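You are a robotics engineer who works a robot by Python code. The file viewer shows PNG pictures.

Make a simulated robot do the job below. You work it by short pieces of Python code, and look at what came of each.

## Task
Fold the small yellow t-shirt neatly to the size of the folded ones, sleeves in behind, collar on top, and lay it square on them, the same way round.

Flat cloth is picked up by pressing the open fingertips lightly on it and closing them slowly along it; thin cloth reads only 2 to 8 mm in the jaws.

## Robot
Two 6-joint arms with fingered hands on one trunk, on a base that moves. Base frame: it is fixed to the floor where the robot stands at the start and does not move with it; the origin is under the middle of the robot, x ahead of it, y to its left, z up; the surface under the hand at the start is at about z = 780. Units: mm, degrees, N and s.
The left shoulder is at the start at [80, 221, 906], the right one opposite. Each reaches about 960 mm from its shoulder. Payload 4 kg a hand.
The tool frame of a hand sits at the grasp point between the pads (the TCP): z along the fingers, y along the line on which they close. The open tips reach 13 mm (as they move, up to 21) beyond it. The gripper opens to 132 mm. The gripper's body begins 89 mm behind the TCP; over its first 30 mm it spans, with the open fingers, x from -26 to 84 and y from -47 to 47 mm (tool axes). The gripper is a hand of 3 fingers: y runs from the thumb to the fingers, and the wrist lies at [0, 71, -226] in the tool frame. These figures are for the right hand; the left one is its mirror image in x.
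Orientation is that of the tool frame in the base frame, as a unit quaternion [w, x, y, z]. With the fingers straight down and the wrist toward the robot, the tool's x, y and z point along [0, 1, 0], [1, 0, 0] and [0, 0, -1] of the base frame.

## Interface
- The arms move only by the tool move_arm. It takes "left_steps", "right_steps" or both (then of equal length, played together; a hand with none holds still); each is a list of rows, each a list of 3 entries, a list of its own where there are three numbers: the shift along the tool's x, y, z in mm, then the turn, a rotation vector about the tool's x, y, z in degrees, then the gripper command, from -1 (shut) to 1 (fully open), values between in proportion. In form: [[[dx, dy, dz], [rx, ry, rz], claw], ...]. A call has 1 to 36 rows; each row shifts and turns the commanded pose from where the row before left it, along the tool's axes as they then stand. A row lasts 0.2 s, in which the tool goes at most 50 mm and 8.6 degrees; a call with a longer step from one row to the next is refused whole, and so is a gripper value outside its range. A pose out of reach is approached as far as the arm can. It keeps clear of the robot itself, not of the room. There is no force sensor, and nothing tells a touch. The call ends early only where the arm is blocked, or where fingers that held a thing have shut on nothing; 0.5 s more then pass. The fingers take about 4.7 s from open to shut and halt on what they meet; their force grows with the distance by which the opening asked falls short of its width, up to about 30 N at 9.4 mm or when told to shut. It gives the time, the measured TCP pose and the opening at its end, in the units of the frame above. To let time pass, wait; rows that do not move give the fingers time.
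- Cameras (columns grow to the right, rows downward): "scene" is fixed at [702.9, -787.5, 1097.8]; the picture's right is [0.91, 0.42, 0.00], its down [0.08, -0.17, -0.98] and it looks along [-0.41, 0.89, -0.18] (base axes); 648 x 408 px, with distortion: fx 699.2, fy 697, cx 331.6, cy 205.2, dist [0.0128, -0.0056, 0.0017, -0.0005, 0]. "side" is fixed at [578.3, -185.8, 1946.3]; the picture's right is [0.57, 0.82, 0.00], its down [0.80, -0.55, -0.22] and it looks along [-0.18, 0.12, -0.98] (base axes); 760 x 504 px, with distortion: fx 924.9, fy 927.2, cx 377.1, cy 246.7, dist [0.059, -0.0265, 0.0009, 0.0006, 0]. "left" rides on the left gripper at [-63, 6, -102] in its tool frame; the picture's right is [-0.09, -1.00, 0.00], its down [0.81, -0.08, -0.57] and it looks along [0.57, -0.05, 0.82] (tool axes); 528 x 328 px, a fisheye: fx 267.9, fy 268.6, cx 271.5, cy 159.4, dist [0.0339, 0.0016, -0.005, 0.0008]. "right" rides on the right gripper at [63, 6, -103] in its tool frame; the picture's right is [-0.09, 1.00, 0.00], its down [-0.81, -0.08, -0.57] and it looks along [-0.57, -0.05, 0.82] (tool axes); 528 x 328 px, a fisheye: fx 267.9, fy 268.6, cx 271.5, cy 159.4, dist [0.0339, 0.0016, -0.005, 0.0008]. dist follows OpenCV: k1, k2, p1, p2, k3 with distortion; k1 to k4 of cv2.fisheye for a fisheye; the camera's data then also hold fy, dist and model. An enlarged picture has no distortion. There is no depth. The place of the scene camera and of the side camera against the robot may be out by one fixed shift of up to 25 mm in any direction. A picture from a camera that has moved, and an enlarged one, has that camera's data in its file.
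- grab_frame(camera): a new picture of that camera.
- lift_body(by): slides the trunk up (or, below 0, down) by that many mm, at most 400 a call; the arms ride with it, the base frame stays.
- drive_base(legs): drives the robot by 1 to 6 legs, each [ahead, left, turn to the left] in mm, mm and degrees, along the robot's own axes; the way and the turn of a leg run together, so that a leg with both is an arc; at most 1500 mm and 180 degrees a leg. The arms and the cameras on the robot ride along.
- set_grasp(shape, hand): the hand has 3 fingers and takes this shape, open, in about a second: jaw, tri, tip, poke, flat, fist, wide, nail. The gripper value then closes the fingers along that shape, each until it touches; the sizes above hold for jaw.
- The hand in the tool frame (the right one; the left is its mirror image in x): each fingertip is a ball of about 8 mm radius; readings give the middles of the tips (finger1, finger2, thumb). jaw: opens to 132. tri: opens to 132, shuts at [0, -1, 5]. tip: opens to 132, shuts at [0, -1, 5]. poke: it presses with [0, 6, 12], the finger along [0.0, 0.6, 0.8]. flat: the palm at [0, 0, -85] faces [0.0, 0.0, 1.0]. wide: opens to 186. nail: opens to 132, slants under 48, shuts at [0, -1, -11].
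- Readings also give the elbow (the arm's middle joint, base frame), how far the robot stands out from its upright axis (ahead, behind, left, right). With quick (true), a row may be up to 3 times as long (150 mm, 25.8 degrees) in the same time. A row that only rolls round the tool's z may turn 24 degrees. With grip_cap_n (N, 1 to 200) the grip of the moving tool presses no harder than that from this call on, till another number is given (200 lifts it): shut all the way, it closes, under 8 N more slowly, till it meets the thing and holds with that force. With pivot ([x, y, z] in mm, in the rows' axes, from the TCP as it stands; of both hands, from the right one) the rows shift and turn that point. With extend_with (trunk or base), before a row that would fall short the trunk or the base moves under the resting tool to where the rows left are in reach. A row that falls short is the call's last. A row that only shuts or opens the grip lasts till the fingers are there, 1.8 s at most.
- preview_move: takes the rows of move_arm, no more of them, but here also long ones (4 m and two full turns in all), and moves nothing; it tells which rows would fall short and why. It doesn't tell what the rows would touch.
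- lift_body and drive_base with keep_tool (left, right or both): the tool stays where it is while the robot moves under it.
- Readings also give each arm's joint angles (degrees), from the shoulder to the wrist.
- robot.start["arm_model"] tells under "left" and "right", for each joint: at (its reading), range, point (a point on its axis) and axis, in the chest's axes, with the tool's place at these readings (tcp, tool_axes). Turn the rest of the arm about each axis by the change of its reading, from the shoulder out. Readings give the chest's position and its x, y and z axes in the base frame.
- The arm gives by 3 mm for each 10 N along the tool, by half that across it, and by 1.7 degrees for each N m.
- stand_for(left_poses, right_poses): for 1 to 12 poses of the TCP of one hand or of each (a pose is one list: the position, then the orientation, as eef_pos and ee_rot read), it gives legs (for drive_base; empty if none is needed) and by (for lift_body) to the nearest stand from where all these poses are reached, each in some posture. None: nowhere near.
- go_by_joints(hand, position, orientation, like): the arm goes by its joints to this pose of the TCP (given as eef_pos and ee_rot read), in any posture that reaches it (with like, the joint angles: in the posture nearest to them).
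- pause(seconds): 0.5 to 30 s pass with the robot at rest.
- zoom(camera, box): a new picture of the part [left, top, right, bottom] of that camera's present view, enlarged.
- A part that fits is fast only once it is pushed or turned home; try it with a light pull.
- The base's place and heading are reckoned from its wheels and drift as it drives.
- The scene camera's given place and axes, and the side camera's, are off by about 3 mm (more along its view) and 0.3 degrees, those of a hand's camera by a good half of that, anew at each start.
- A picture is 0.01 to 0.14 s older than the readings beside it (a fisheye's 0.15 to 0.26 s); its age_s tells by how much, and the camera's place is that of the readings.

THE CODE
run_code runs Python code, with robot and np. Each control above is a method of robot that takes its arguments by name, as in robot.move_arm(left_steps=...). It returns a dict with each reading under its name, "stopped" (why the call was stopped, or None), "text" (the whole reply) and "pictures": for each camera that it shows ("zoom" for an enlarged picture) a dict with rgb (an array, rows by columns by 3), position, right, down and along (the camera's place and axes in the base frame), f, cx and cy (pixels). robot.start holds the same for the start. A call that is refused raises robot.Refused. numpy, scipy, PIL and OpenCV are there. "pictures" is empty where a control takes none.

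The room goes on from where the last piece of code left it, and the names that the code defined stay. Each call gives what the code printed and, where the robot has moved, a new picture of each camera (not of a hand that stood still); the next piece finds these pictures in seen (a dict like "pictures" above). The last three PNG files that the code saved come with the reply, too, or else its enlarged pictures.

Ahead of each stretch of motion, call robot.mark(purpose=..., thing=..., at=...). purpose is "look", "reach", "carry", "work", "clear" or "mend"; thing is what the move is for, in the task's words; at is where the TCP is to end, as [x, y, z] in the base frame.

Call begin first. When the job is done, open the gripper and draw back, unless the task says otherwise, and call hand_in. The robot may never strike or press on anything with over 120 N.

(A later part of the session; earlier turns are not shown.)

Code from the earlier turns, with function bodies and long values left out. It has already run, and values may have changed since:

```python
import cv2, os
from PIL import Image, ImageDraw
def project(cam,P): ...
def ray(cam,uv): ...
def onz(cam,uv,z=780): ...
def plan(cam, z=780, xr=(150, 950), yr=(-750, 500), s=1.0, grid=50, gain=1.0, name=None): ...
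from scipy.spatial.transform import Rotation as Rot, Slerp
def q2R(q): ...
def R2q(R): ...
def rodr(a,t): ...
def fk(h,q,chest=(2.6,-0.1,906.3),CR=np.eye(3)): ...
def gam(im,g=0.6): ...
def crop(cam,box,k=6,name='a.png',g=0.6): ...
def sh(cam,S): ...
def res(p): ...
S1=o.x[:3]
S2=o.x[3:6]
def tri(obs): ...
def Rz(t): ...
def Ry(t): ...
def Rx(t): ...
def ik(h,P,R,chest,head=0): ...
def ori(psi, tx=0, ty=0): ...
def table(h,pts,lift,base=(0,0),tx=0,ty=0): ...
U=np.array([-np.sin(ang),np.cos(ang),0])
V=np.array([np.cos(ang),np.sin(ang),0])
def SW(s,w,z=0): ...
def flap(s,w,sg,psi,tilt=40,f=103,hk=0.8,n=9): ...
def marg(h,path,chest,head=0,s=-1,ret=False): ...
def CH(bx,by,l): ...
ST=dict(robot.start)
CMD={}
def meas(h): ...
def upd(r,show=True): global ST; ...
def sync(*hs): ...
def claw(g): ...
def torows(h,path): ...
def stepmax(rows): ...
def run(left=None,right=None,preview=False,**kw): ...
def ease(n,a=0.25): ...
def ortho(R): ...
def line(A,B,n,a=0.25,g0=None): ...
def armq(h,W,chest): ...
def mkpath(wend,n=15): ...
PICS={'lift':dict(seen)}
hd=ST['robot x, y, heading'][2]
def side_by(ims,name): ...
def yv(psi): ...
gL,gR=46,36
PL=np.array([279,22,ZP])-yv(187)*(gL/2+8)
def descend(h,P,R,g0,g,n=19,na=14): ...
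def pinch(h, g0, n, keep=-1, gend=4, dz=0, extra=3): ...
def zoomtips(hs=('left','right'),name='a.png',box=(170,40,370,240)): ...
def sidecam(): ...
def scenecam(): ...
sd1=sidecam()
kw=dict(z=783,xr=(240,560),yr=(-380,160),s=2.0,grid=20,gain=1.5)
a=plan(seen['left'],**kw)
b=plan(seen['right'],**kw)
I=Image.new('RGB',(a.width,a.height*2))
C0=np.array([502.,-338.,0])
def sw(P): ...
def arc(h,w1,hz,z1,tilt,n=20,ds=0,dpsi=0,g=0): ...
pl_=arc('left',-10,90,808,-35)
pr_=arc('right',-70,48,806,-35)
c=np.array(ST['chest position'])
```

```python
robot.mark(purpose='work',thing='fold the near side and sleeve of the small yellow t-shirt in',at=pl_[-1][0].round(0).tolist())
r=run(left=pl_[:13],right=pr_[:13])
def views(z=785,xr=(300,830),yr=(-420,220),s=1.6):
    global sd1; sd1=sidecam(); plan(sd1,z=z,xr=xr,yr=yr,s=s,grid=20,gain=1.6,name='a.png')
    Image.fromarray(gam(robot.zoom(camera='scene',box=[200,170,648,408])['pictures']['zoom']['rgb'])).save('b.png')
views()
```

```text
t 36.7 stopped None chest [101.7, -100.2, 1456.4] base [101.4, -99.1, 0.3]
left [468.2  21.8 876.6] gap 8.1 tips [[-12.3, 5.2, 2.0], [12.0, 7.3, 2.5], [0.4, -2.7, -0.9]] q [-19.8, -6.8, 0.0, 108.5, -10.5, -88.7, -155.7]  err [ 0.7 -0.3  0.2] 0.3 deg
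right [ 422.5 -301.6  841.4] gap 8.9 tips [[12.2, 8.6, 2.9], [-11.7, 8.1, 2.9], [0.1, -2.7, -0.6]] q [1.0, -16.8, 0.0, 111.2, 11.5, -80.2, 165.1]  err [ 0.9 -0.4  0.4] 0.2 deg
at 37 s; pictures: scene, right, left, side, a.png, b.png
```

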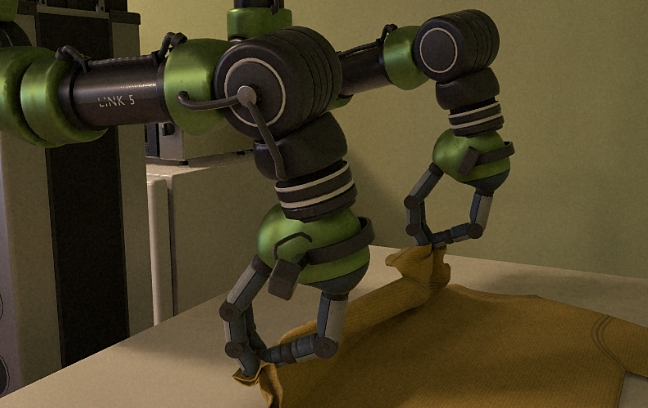

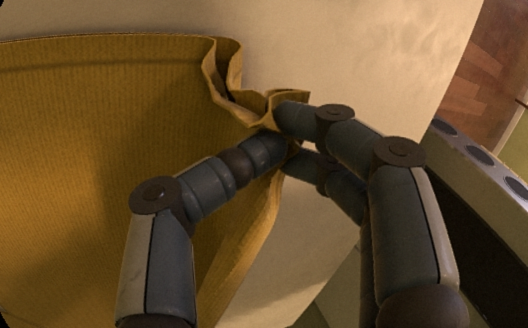

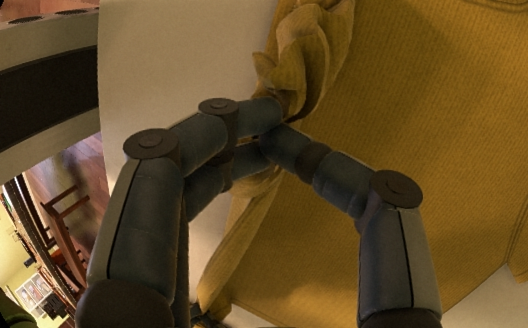

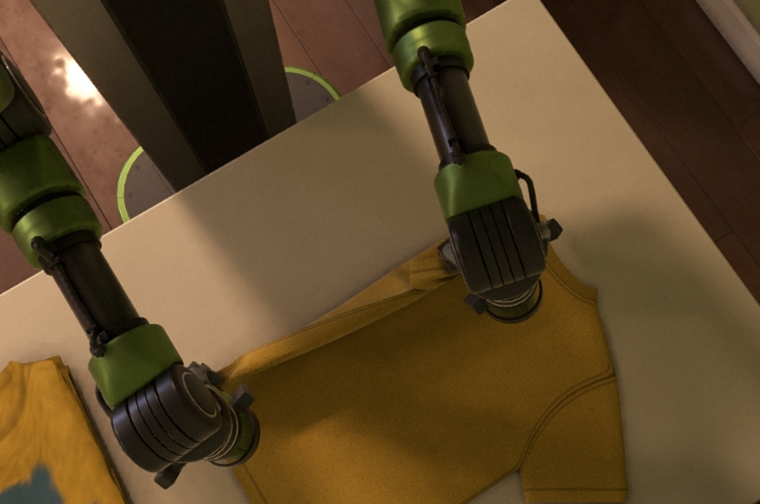

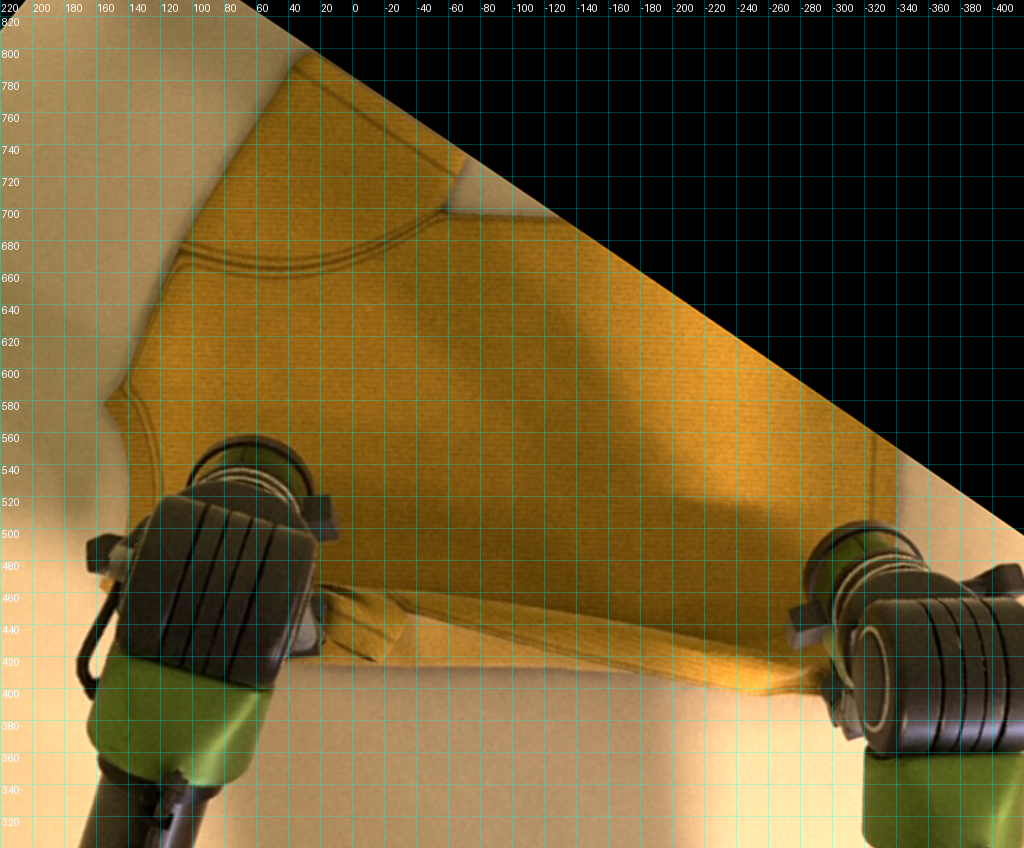

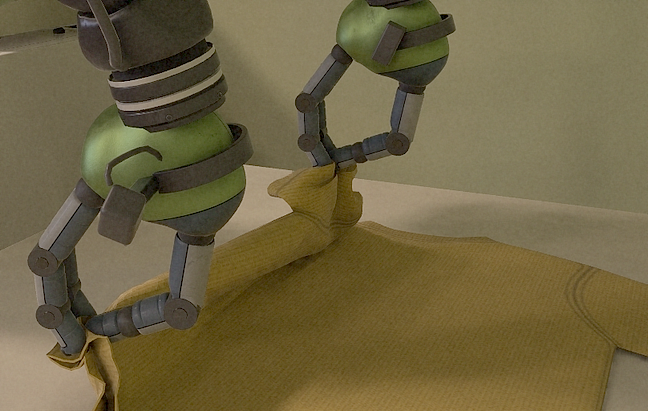

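```python
r=run(left=pl_[13:],right=pr_[13:])
views()
```

```text
t 43.6 stopped None chest [102.7, -100.4, 1456.4] base [101.4, -99.1, 0.3]
left [508.8  20.  808.4] gap 6.2 tips [[-11.4, 4.1, 3.6], [11.9, 5.5, 2.8], [0.4, -1.8, -1.7]] q [-16.4, 5.8, 0.0, 81.7, -7.2, -84.3, -158.3]  err [ 0.5 -0.3  0.4] 0.1 deg
right [ 434.8 -302.   806.3] gap 8.9 tips [[12.2, 8.6, 2.9], [-11.7, 8.1, 2.9], [0.1, -2.7, -0.6]] q [1.3, -8.2, 0.0, 96.3, 11.7, -84.1, 165.6]  err [ 1.2 -0.2  0.3] 0.4 deg
at 44 s; pictures: scene, right, left, side, a.png, b.png
```

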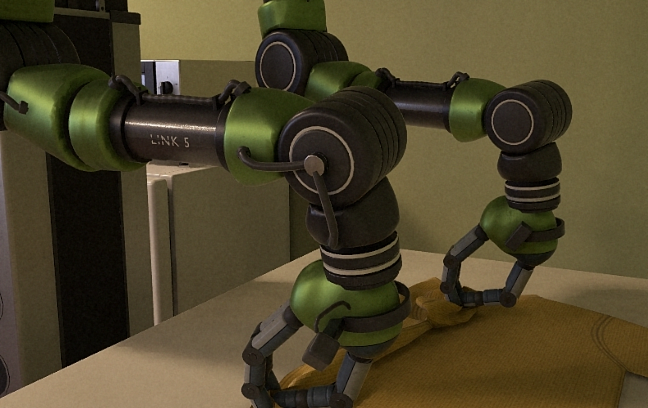

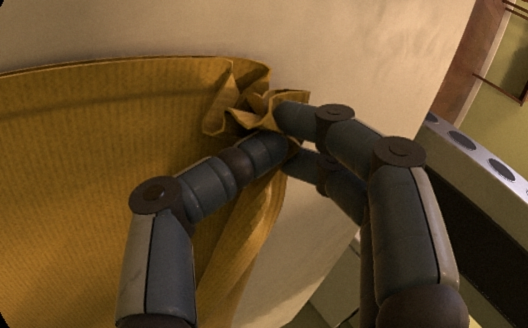

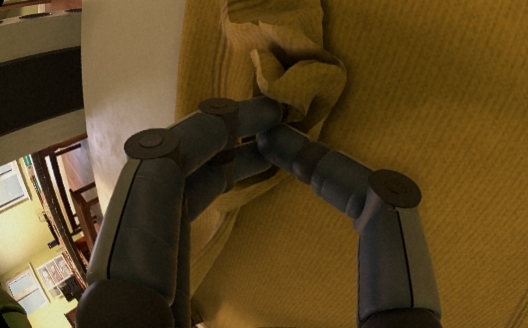

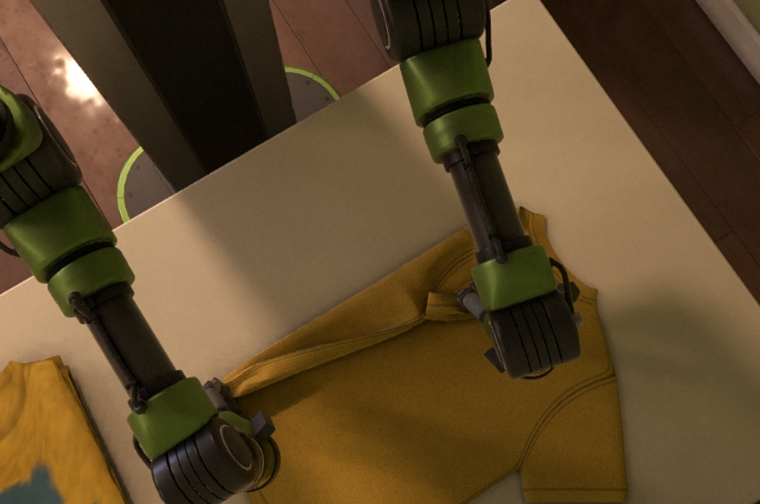

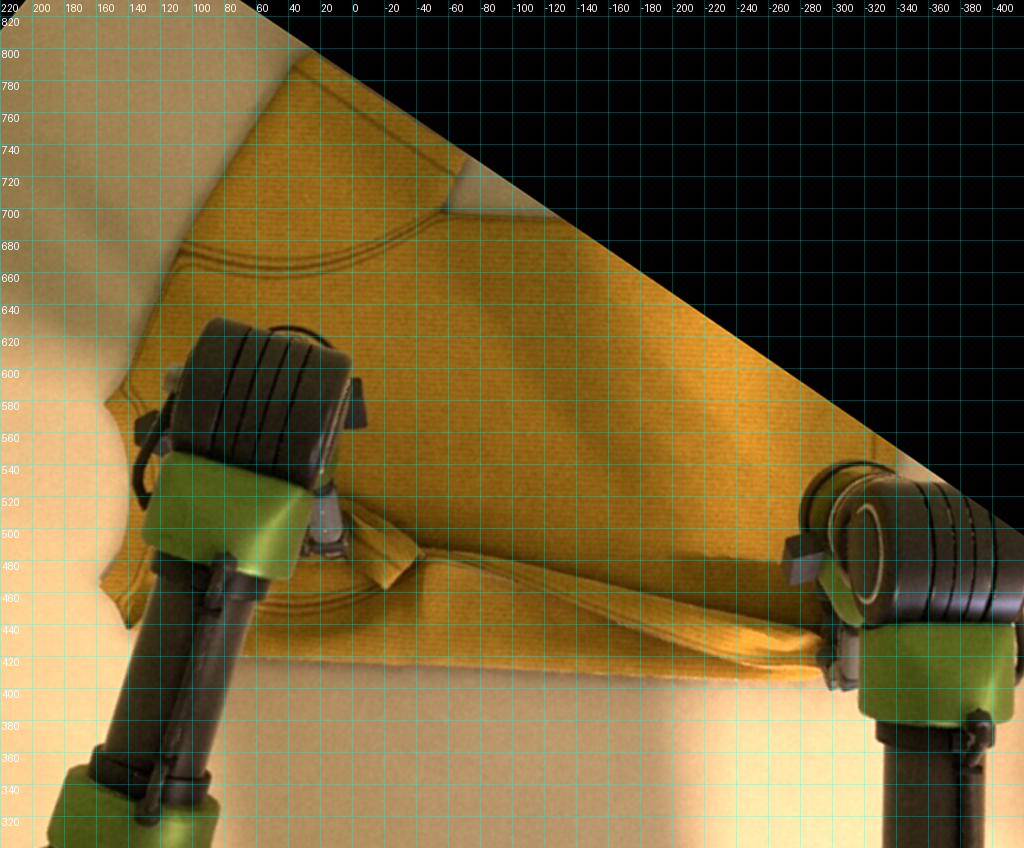

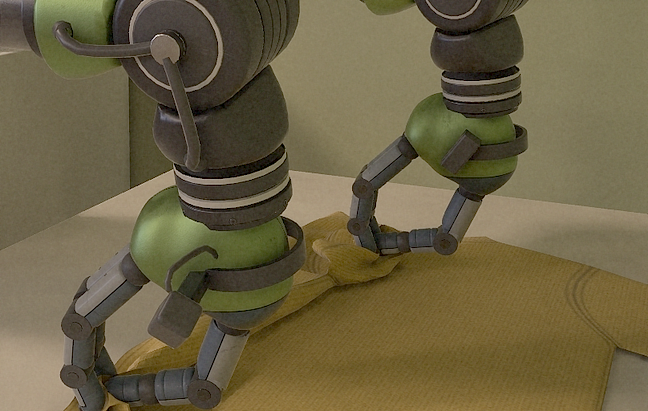

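```python
def release(h,dw,dz,untilt,gopen,n=12,ds=0,axis=None,dirv=None):
    P0_,R0=CMD[h]; out=[]; axis=-U if axis is None else axis; dirv=V if dirv is None else dirv
    for i in range(n):
        t=(i+1)/n; k=min(1,(i+1)/6); k=k*k*(3-2*k)
        m=np.clip((i-1)/(n-2),0,1); m=m*m*(3-2*m)
        out.append((P0_+dirv*dw*m+U*ds*m+np.array([0,0,dz*k]),Rot.from_rotvec(axis*np.radians(untilt)*k).as_matrix()@R0,gopen))
    return out
pl_=release('left',75,6,25,40,n=14); pr_=release('right',70,5,25,36,n=14)
robot.mark(purpose='clear',thing='near side of the small yellow t-shirt',at=pl_[-1][0].round(0).tolist())
r=run(left=pl_,right=pr_)
views()
```

```text
t 46.8 stopped None chest [102.6, -100.4, 1456.4] base [101.4, -99.1, 0.3]
left [582.5  16.4 814.7] gap 40.2 tips [[-12.4, 27.9, 5.0], [12.6, 27.8, 5.4], [0.1, -29.1, 3.9]] q [-17.3, 1.4, 0.0, 89.5, -14.5, -64.3, -153.3]  err [-0.7 -0.5  0.7] 0.2 deg
right [ 504.1 -305.2  810.6] gap 37.3 tips [[12.0, 25.7, 4.1], [-11.1, 25.9, 4.7], [0.5, -28.3, 4.1]] q [1.2, -13.1, 0.0, 103.2, 12.6, -61.9, 160.8]  err [ 0.6 -0.2 -0.4] 0.2 deg
at 47 s; pictures: scene, right, left, side, a.png, b.png
```

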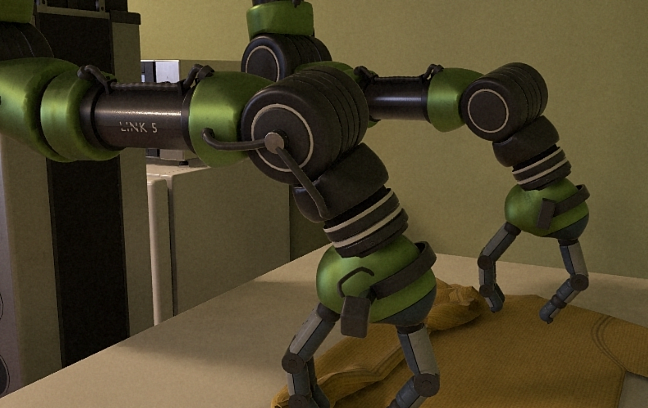

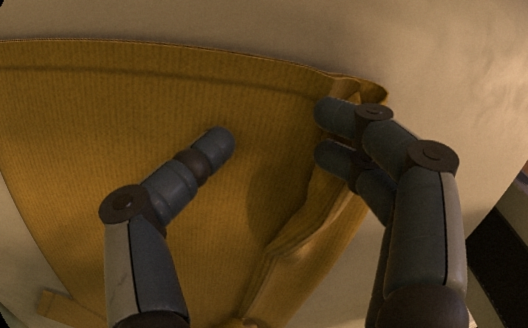

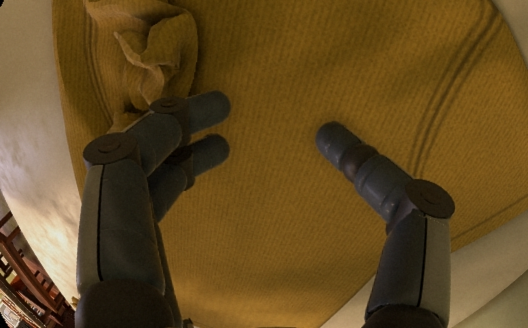

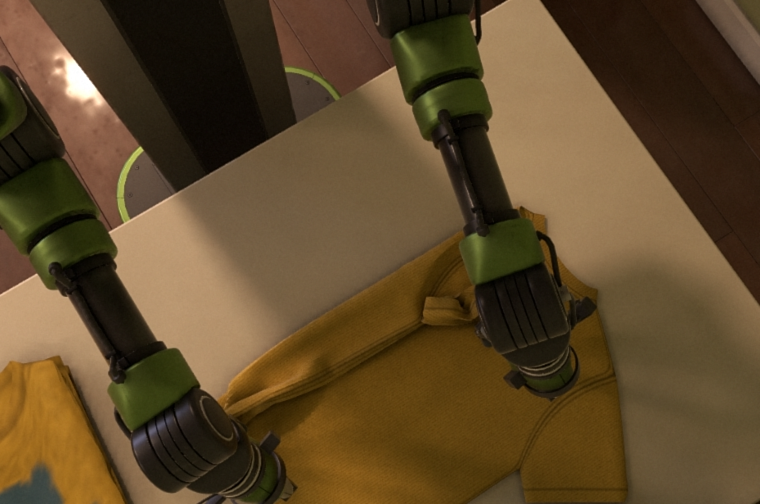

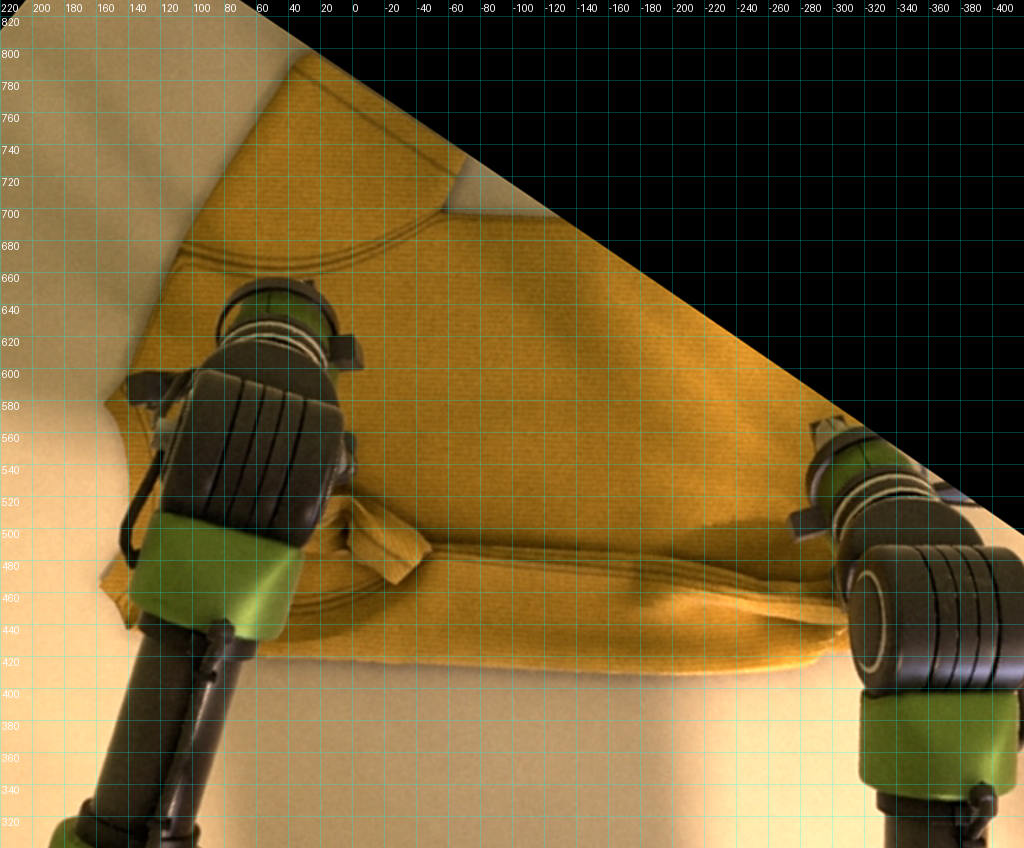

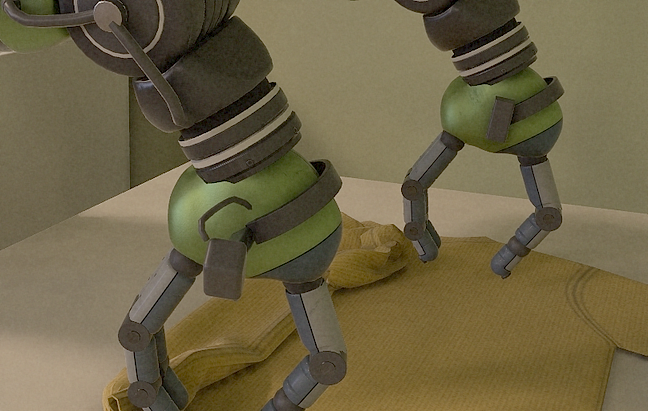

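```python
def Z(cam,box,name=None,g=0.6):
    z=robot.zoom(camera=cam,box=list(box))['pictures']['zoom']; I=Image.fromarray(gam(z['rgb'],g))
    if name: I.save(name)
    return z,I
_,a=Z('left',(50,0,250,200)); _,b=Z('right',(260,50,420,210)); side_by([a,b],'a.png')
_,a=Z('scene',(400,260,520,350)); _,b=Z('scene',(260,320,400,408)); side_by([a,b],'b.png')
Z('side',(200,200,560,440),'c.png');
```

```text
at 47 s; pictures: a.png, b.png, c.png
```

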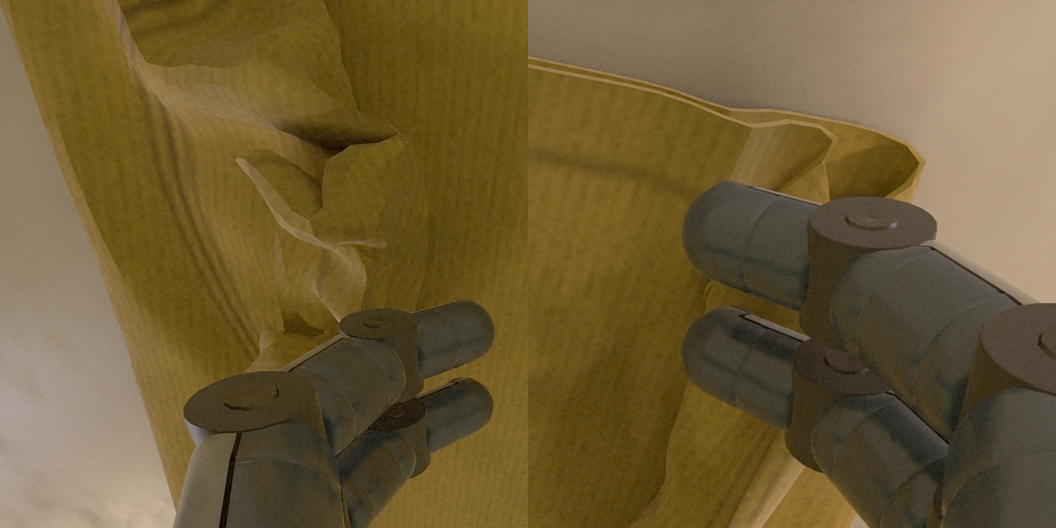

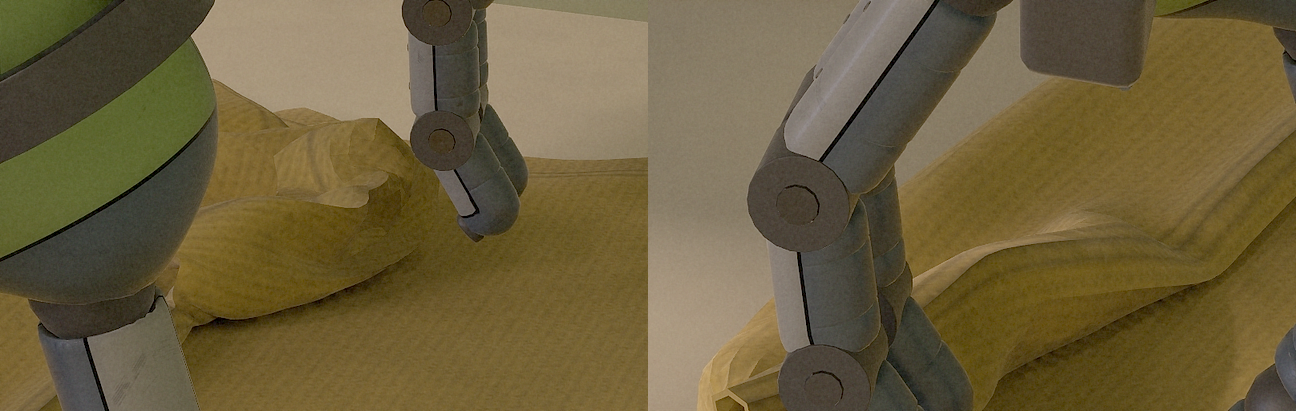

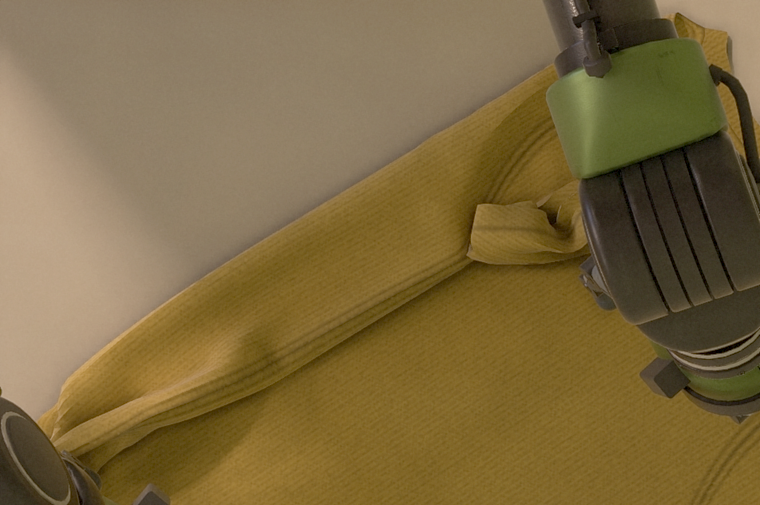

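```python
r=robot.pause(seconds=3); upd(r,False); print(r['t'])
zl,a=Z('left',(50,0,250,200)); zr,b=Z('right',(260,50,420,210)); side_by([a,b],'a.png')
zs1,a=Z('scene',(400,260,520,350)); zs2,b=Z('scene',(260,320,400,408)); side_by([a,b],'b.png')
zsd,_=Z('side',(200,200,560,440),'c.png');
```

```text
49.9
at 50 s; pictures: scene, side, a.png, b.png, c.png
```

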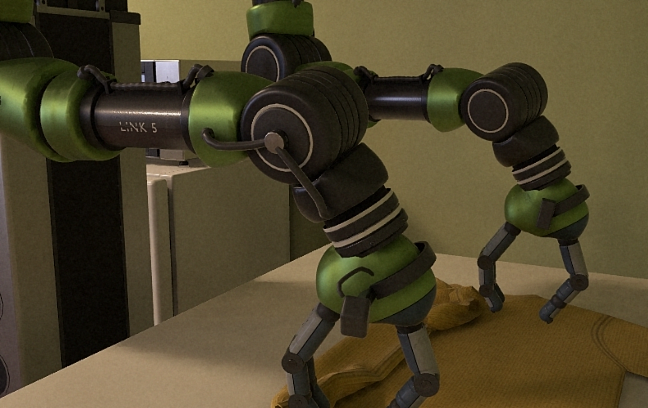

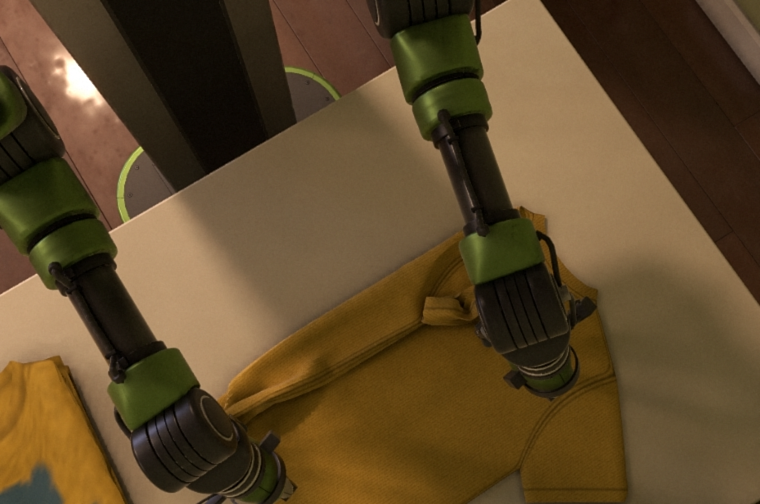

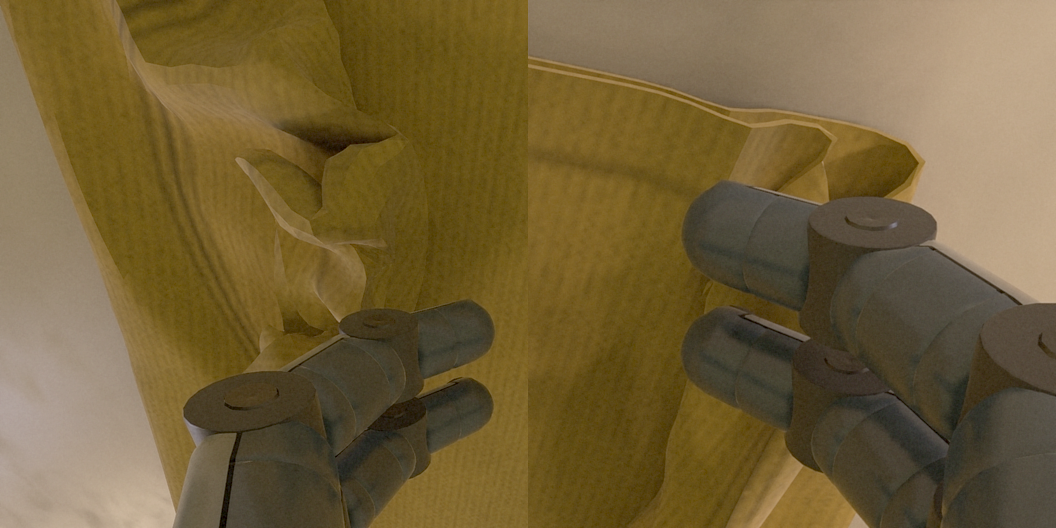

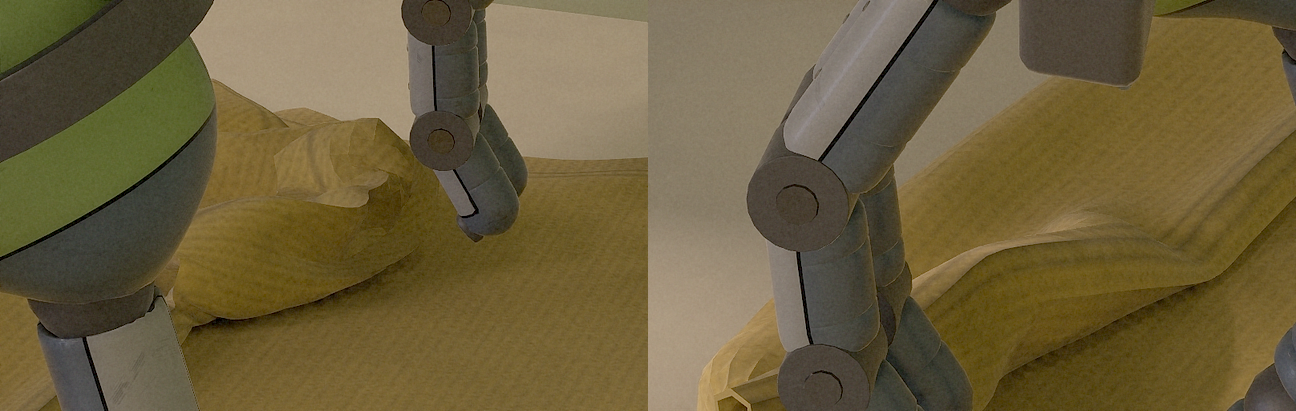

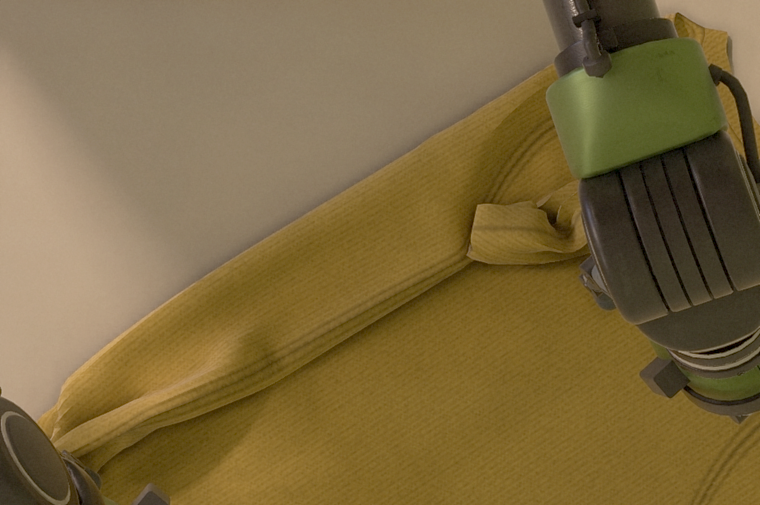

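```python
PICS['bunch0']=dict(left=zl,right=zr,sc1=sh(zs1,S1),sc2=sh(zs2,S1),side=sh(zsd,S2),L=robot.grab_frame(camera='left')['pictures']['left'],R=robot.grab_frame(camera='right')['pictures']['right'])
def hop(h,P,R,g,n=10,zfirst=0.55,up=0):
    Pa,Ra=CMD[h]; sl=Slerp([0,1],Rot.from_matrix([Ra,R])); out=[]; P=np.array(P,float)
    for t in ease(n,0.3):
        kz=1-(1-t)**2.5 if P[2]>=Pa[2] else t**2.5
        kx=t**1.4 if P[2]>=Pa[2] else 1-(1-t)**1.4
        out.append((Pa+(P-Pa)*np.array([kx,kx,kz])+np.array([0,0,up*np.sin(np.pi*t)]),sl(min(t,1)).as_matrix(),g))
    return out
robot.mark(purpose='mend',thing='bunched cuff and hem corner of the small yellow t-shirt',at=[505,25,862])
r=run(left=hop('left',[505,25,862],ori(187,tx=-10),40,n=8),right=hop('right',[450,-308,852],ori(196,tx=-10),36,n=8))
zl,a=Z('left',(170,10,370,210)); zr,b=Z('right',(170,10,370,210)); side_by([a,b],'a.png')
zs1,a=Z('scene',(400,260,520,350)); zs2,b=Z('scene',(250,320,390,408)); side_by([a,b],'b.png')
```

```text
t 52.1 stopped None chest [101.8, -100.3, 1456.4] base [101.4, -99.1, 0.3]
left [504.7  24.3 862.7] gap 40.2 tips [[-12.4, 27.9, 5.0], [12.6, 27.8, 5.4], [0.1, -29.1, 3.9]] q [-19.9, -10.7, 0.0, 109.8, -14.6, -72.4, -152.7]  err [-0.3 -0.7  0.7] 0.2 deg
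right [ 450.8 -308.1  852.2] gap 37.3 tips [[12.0, 25.7, 4.1], [-11.1, 25.9, 4.7], [0.5, -28.3, 4.1]] q [1.7, -21.8, 0.0, 116.9, 11.9, -66.5, 161.3]  err [ 0.8 -0.1  0.2] 0.3 deg
at 52 s; pictures: scene, right, left, side, a.png, b.png
```

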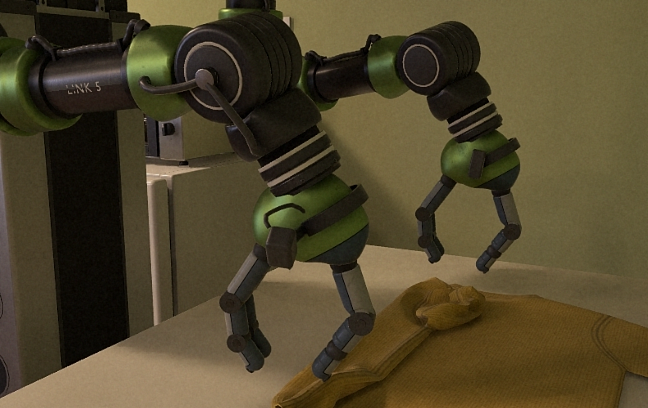

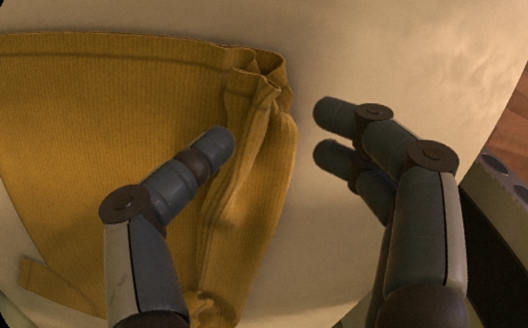

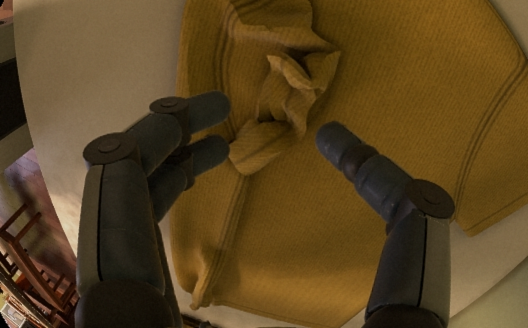

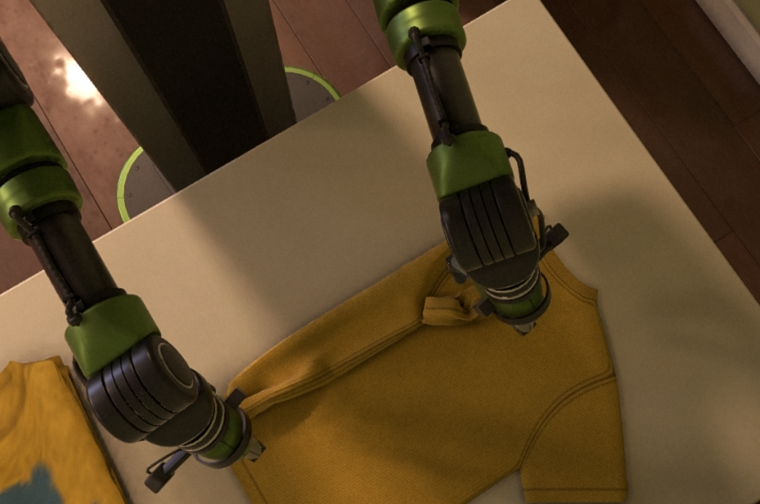

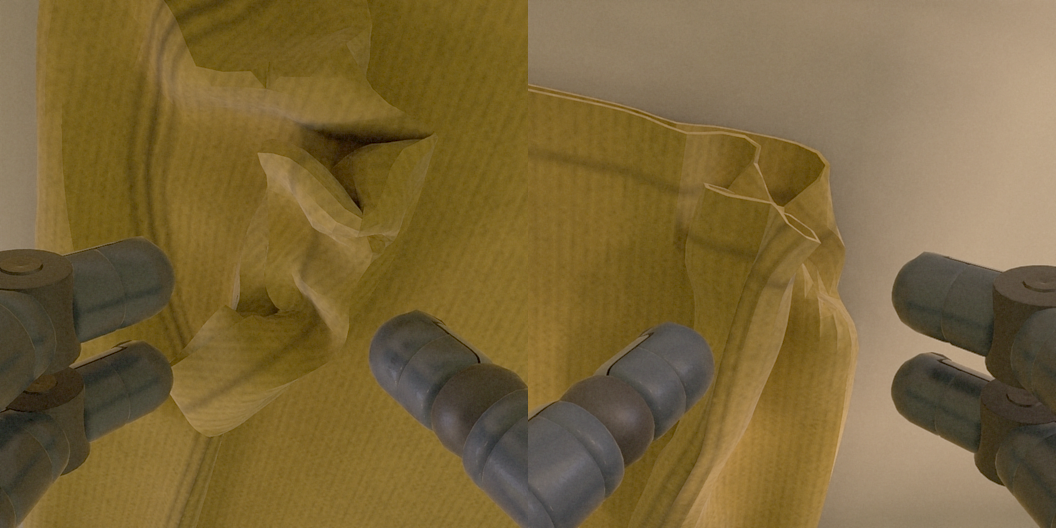

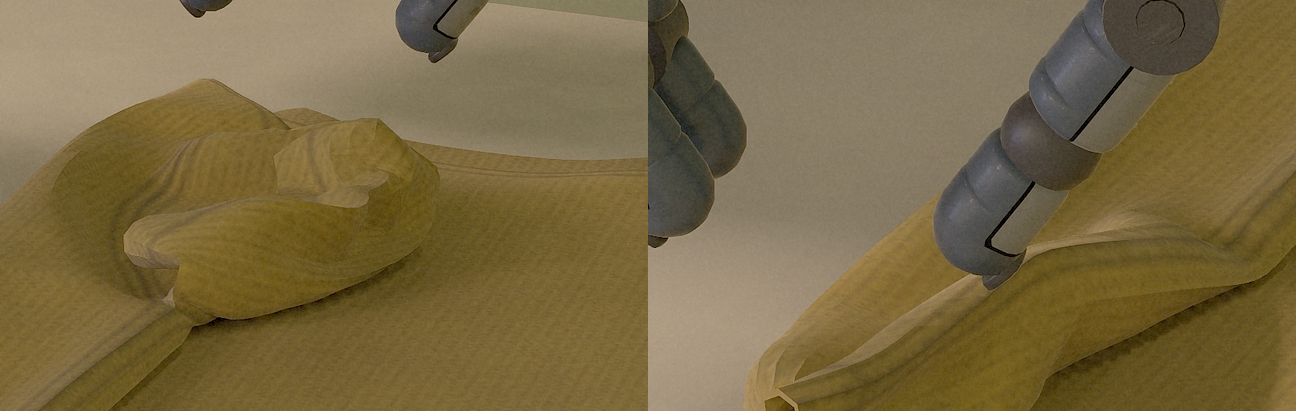

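```python
B=PICS['bunch0']; PICS['bunch1']=dict(left=zl,right=zr,sc1=sh(zs1,S1),sc2=sh(zs2,S1))
np.set_printoptions(suppress=True,precision=1,linewidth=150)
for n,a,b in (('A',(238,158),(259,154)),('B',(400,131),(434,134)),('C',(386,246),(388,238)),('D',(262,330),(222,307))):
    print(n,tri([(B['left'],a),(zl,b)]))
print('low corner',tri([(B['side'],(478,205)),(zl,(172,390))]),tri([(B['side'],(470,255)),(zl,(212,436))]))
print('hem',tri([(B['right'],(922-528,160)),(zr,(297,162))]),tri([(B['right'],(832-528,138)),(zr,(229,148))]))
def sweep(cams,xr,yr,zs,s=2.0,win=9):
    xs=np.arange(xr[1],xr[0],-1/s); ys=np.arange(yr[1],yr[0],-1/s); X,Y=np.meshgrid(xs,ys,indexing='ij')
    G=[cv2.GaussianBlur(np.log(c['rgb'][...,:2].astype(np.float32).sum(-1)+10),(0,0),0.8) for c in cams]; sc=[]
    for z in zs:
        W=[]
        for c,g in zip(cams,G):
            uv=project(c,np.stack([X,Y,np.full_like(X,z)],-1)).astype(np.float32); w=cv2.remap(g,uv[...,0],uv[...,1],cv2.INTER_LINEAR)
            w=w-cv2.GaussianBlur(w,(0,0),3); W.append(w)
        b=lambda a:cv2.GaussianBlur(a,(0,0),win/2)
        sc.append(b(W[0]*W[1])/np.sqrt(b(W[0]**2)*b(W[1]**2)+1e-10))
    sc=np.array(sc); return np.array(zs)[sc.argmax(0)],sc.max(0)
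def showh(H,Q,xr,yr,s=2.0,k=2,zr_=(780,830),th=0.45):
    im=cv2.applyColorMap(np.clip((H-zr_[0])/(zr_[1]-zr_[0])*255,0,255).astype(np.uint8),cv2.COLORMAP_JET)[...,::-1].copy(); im[Q<th]=40
    I=Image.fromarray(im).resize((im.shape[1]*k,im.shape[0]*k),Image.NEAREST); D=ImageDraw.Draw(I,'RGBA'); s=s*k
    for x in range(-(-xr[0]//20)*20,xr[1]+1,20): v=(xr[1]-x)*s; D.line([(0,v),(I.width,v)],fill=(255,255,255,90)); D.text((2,v),str(x))
    for y in range(-(-yr[0]//20)*20,yr[1]+1,20): u=(yr[1]-y)*s; D.line([(u,0),(u,I.height)],fill=(255,255,255,90)); D.text((u+1,2),str(y))
    return I
xr,yr=(420,560),(-70,110)
H,Q=sweep([B['left'],zl],xr,yr,np.arange(778,835,1.0))
side_by([showh(H,Q,xr,yr),plan(zl,z=812,xr=xr,yr=yr,s=4,grid=20,gain=1.6)],'a.png')
xr,yr=(390,500),(-350,-200)
side_by([plan(zr,z=795,xr=xr,yr=yr,s=4,grid=20,gain=1.6),plan(zr,z=810,xr=xr,yr=yr,s=4,grid=20,gain=1.6)],'b.png')
for uv in [(118,400),(132,388),(148,402)]:
    for t in [(291,241),(179,184),(255,208)]: print(uv,t,tri([(sh(zs2,S1),uv),(zr,t)]))
```

```text
A (array([485.5,  48.6, 800.1]), [np.float64(0.7), np.float64(0.7)])
B (array([527.2,  63.7, 797.4]), [np.float64(0.8), np.float64(0.8)])
C (array([524.4,  36.3, 799. ]), [np.float64(0.9), np.float64(0.9)])
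D (array([483.4,   1.1, 799. ]), [np.float64(0.5), np.float64(0.5)])
low corner (array([470.5, -29.8, 803.9]), [np.float64(2.5), np.float64(2.5)]) (array([488.5, -49.3, 797.2]), [np.float64(0.3), np.float64(0.3)])
hem (array([ 435.6, -330.4,  787.7]), [np.float64(0.3), np.float64(0.3)]) (array([ 453.7, -331. ,  785.1]), [np.float64(0.0), np.float64(0.0)])
(118, 400) (291, 241) (array([ 439.3, -316.3,  808.2]), [np.float64(1.0), np.float64(1.0)])
(118, 400) (179, 184) (array([ 461.6, -336.1,  823.2]), [np.float64(8.5), np.float64(8.5)])
(118, 400) (255, 208) (array([ 448.7, -326.8,  814.9]), [np.float64(1.9), np.float64(1.9)])
(132, 388) (291, 241) (array([ 441.3, -316.9,  811.3]), [np.float64(2.1), np.float64(2.1)])
(132, 388) (179, 184) (array([ 462.8, -336. ,  825.4]), [np.float64(7.2), np.float64(7.2)])
(132, 388) (255, 208) (array([ 450.3, -327.1,  817.6]), [np.float64(0.7), np.float64(0.7)])
(148, 402) (291, 241) (array([ 441.7, -315.1,  808. ]), [np.float64(3.7), np.float64(3.7)])
(148, 402) (179, 184) (array([ 463.5, -334.3,  822. ]), [np.float64(6.0), np.float64(6.0)])
(148, 402) (255, 208) (array([ 450.9, -325.4,  814.3]), [np.float64(0.7), np.float64(0.7)])
at 52 s; pictures: a.png, b.png
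```

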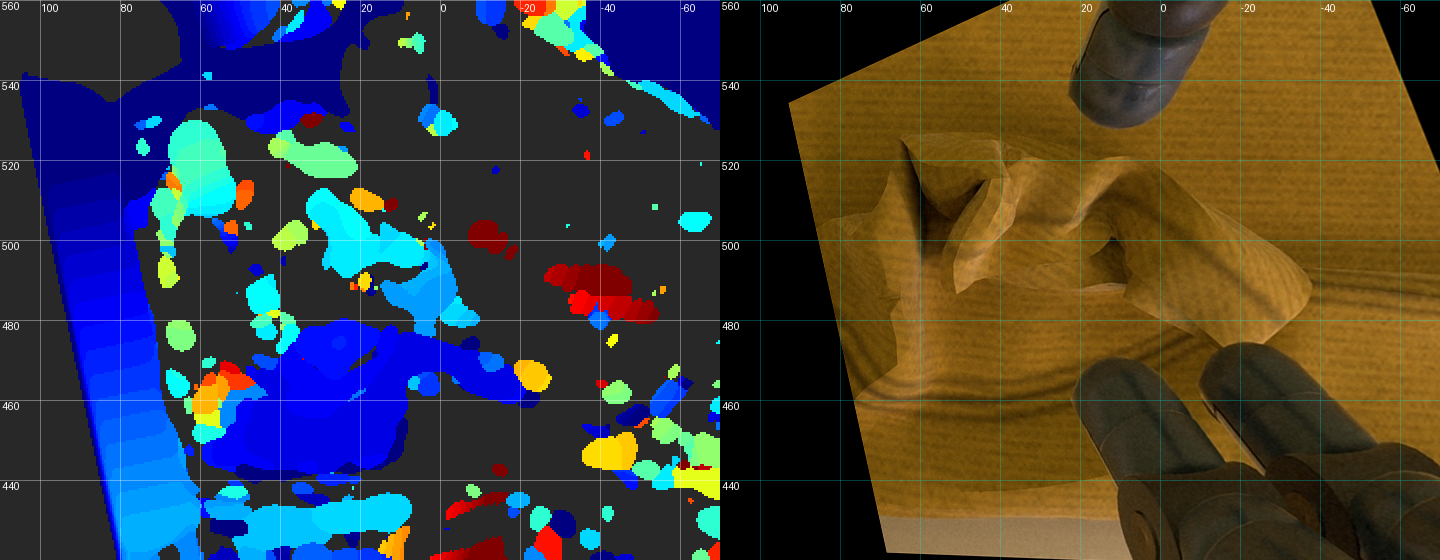

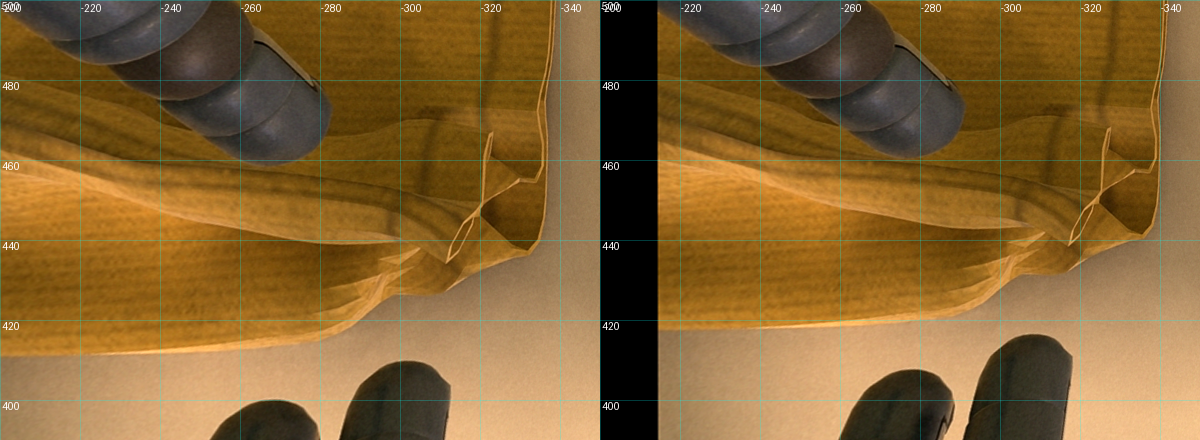

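```python
def fromtips(F,T):
    # ball centres: middle of the two fingers, thumb -> pose and gap
    F=np.array(F,float);T=np.array(T,float); d=F-T; L=np.linalg.norm(d); g=L-16.4
    y=d/L; z=np.array([0,0,-1.]); z=z-y*(z@y); z/=np.linalg.norm(z); R=np.column_stack([np.cross(y,z),y,z])
    R=R@Rx(-np.arctan2(1.0,L))
    return F-R@np.array([0,g/2+7.7,5.0]),R,g
FL=np.array([463,16,791.0]); dL=-yv(176)
PLs,RLs,gs=fromtips(FL,FL+dL*31+[0,0,3.5]); print(PLs,gs,RLs[:,2].round(2))
RRm=ori(191,tx=20); PRm=np.array([449,-302,808.])-RRm[:,2]*4.5
pl_=hop('left',PLs,RLs,gs,n=10); pr_=hop('right',PRm,RRm,26,n=10)
c=np.array(ST['chest position'])
for h,p in (('left',pl_),('right',pr_)): print(marg(h,[x[:2] for x in p],c,hd),stepmax(torows(h,p)))
robot.mark(purpose='mend',thing='bunched cuff and hem corner of the small yellow t-shirt',at=PLs.round(0).tolist())
r=run(left=pl_,right=pr_)
zoomtips()
```

```text
[477.6  15.  797.2] 14.796954979612973 [ 0.1 -0.  -1. ]
19.145741058961704 (np.float64(15.2), np.float64(2.6))
10.687568487856765 (np.float64(9.2), np.float64(4.3))
t 54.6 stopped None chest [100.2, -100.1, 1456.4] base [101.4, -99.1, 0.3]
left [476.4  14.8 799.2] gap 15.1 tips [[-11.5, 15.2, 4.7], [12.2, 15.1, 5.8], [0.3, -16.4, 3.6]] q [-25.8, -21.9, 0.0, 105.5, -22.4, -43.1, -147.4]  err [-1.2 -0.2  2. ] 0.3 deg
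right [ 447.1 -302.4  812.7] gap 27.3 tips [[11.6, 21.9, 4.9], [-12.3, 21.1, 5.4], [0.3, -22.0, 3.6]] q [-2.0, -36.7, 0.0, 110.4, 20.4, -15.0, 152.9]  err [-0.4 -0.4  0.5] 0.1 deg
at 55 s; pictures: scene, right, left, side, a.png
```

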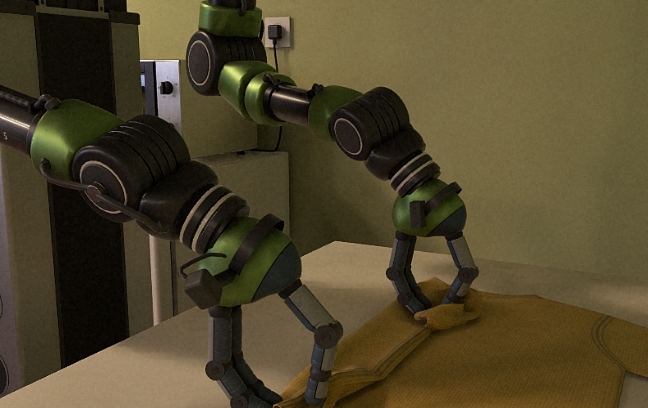

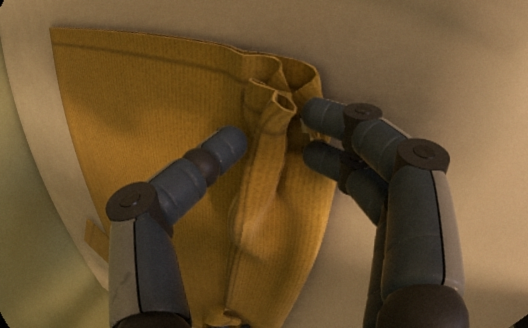

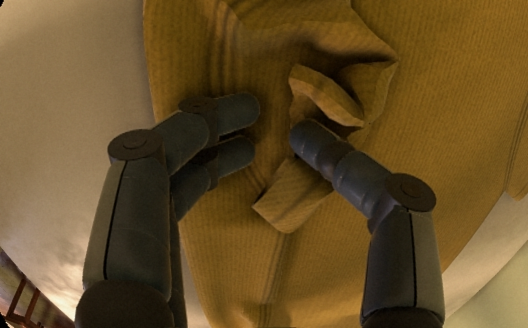

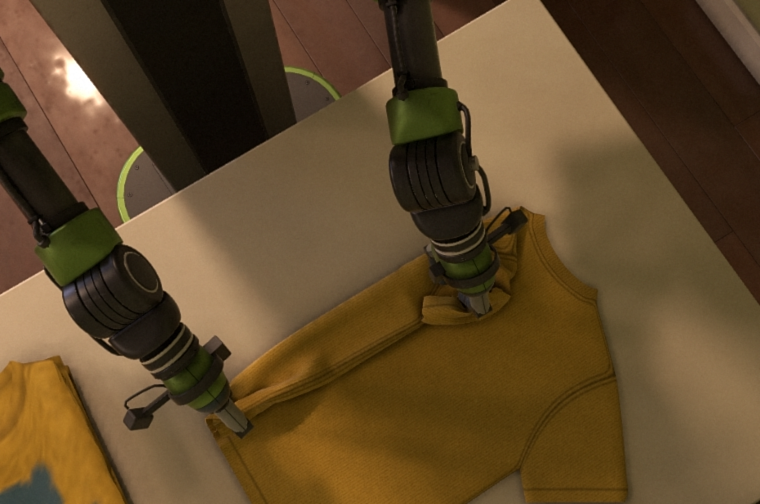

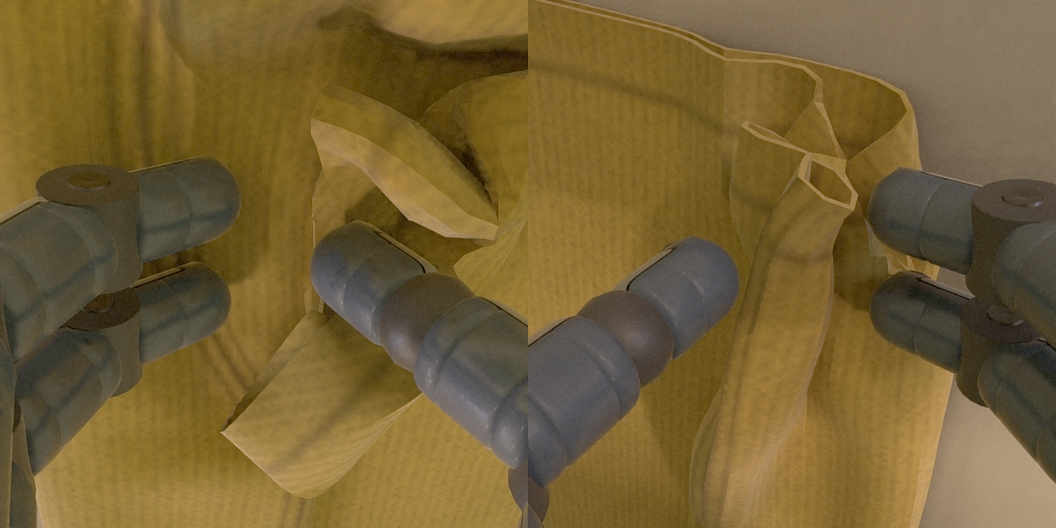

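```python
n=18; pl_=[]; pr_=[]
FL2=FL+[0,0,0.3]
for i in range(n):
    t=min(1,(i+1)/17); L=31+(116-31)*t
    pl_.append(fromtips(FL2,FL2+dL*L+[0,0,3.5-1.7*t]))
    pr_.append((CMD['right'][0],CMD['right'][1],[21,16][i] if i<2 else 0))
robot.mark(purpose='mend',thing='smooth the near sleeve flat, pinch the hem corner',at=pl_[-1][0].round(0).tolist())
r=run(left=pl_,right=pr_)
zoomtips(box=(130,10,430,250))
Z('scene',(380,250,540,360),'b.png');
```

```text
t 58.7 stopped None chest [100.4, -100.3, 1456.4] base [101.4, -99.1, 0.3]
left [518.9  11.6 798.8] gap 67.5 tips [[-11.9, 45.1, 6.2], [12.0, 45.0, 6.6], [0.0, -38.2, 5.6]] q [-21.3, -13.6, 0.0, 100.1, -14.6, -48.7, -156.8]  err [-1.4 -0.4  2.1] 0.3 deg
right [ 447.4 -302.4  812.7] gap 9.5 tips [[12.0, 6.7, 2.7], [-12.5, 6.6, 3.3], [-0.3, -3.7, -0.9]] q [-2.0, -36.7, 0.0, 110.5, 20.4, -15.0, 152.9]  err [-0.1 -0.4  0.5] 0.1 deg
at 59 s; pictures: scene, right, left, side, a.png, b.png
```

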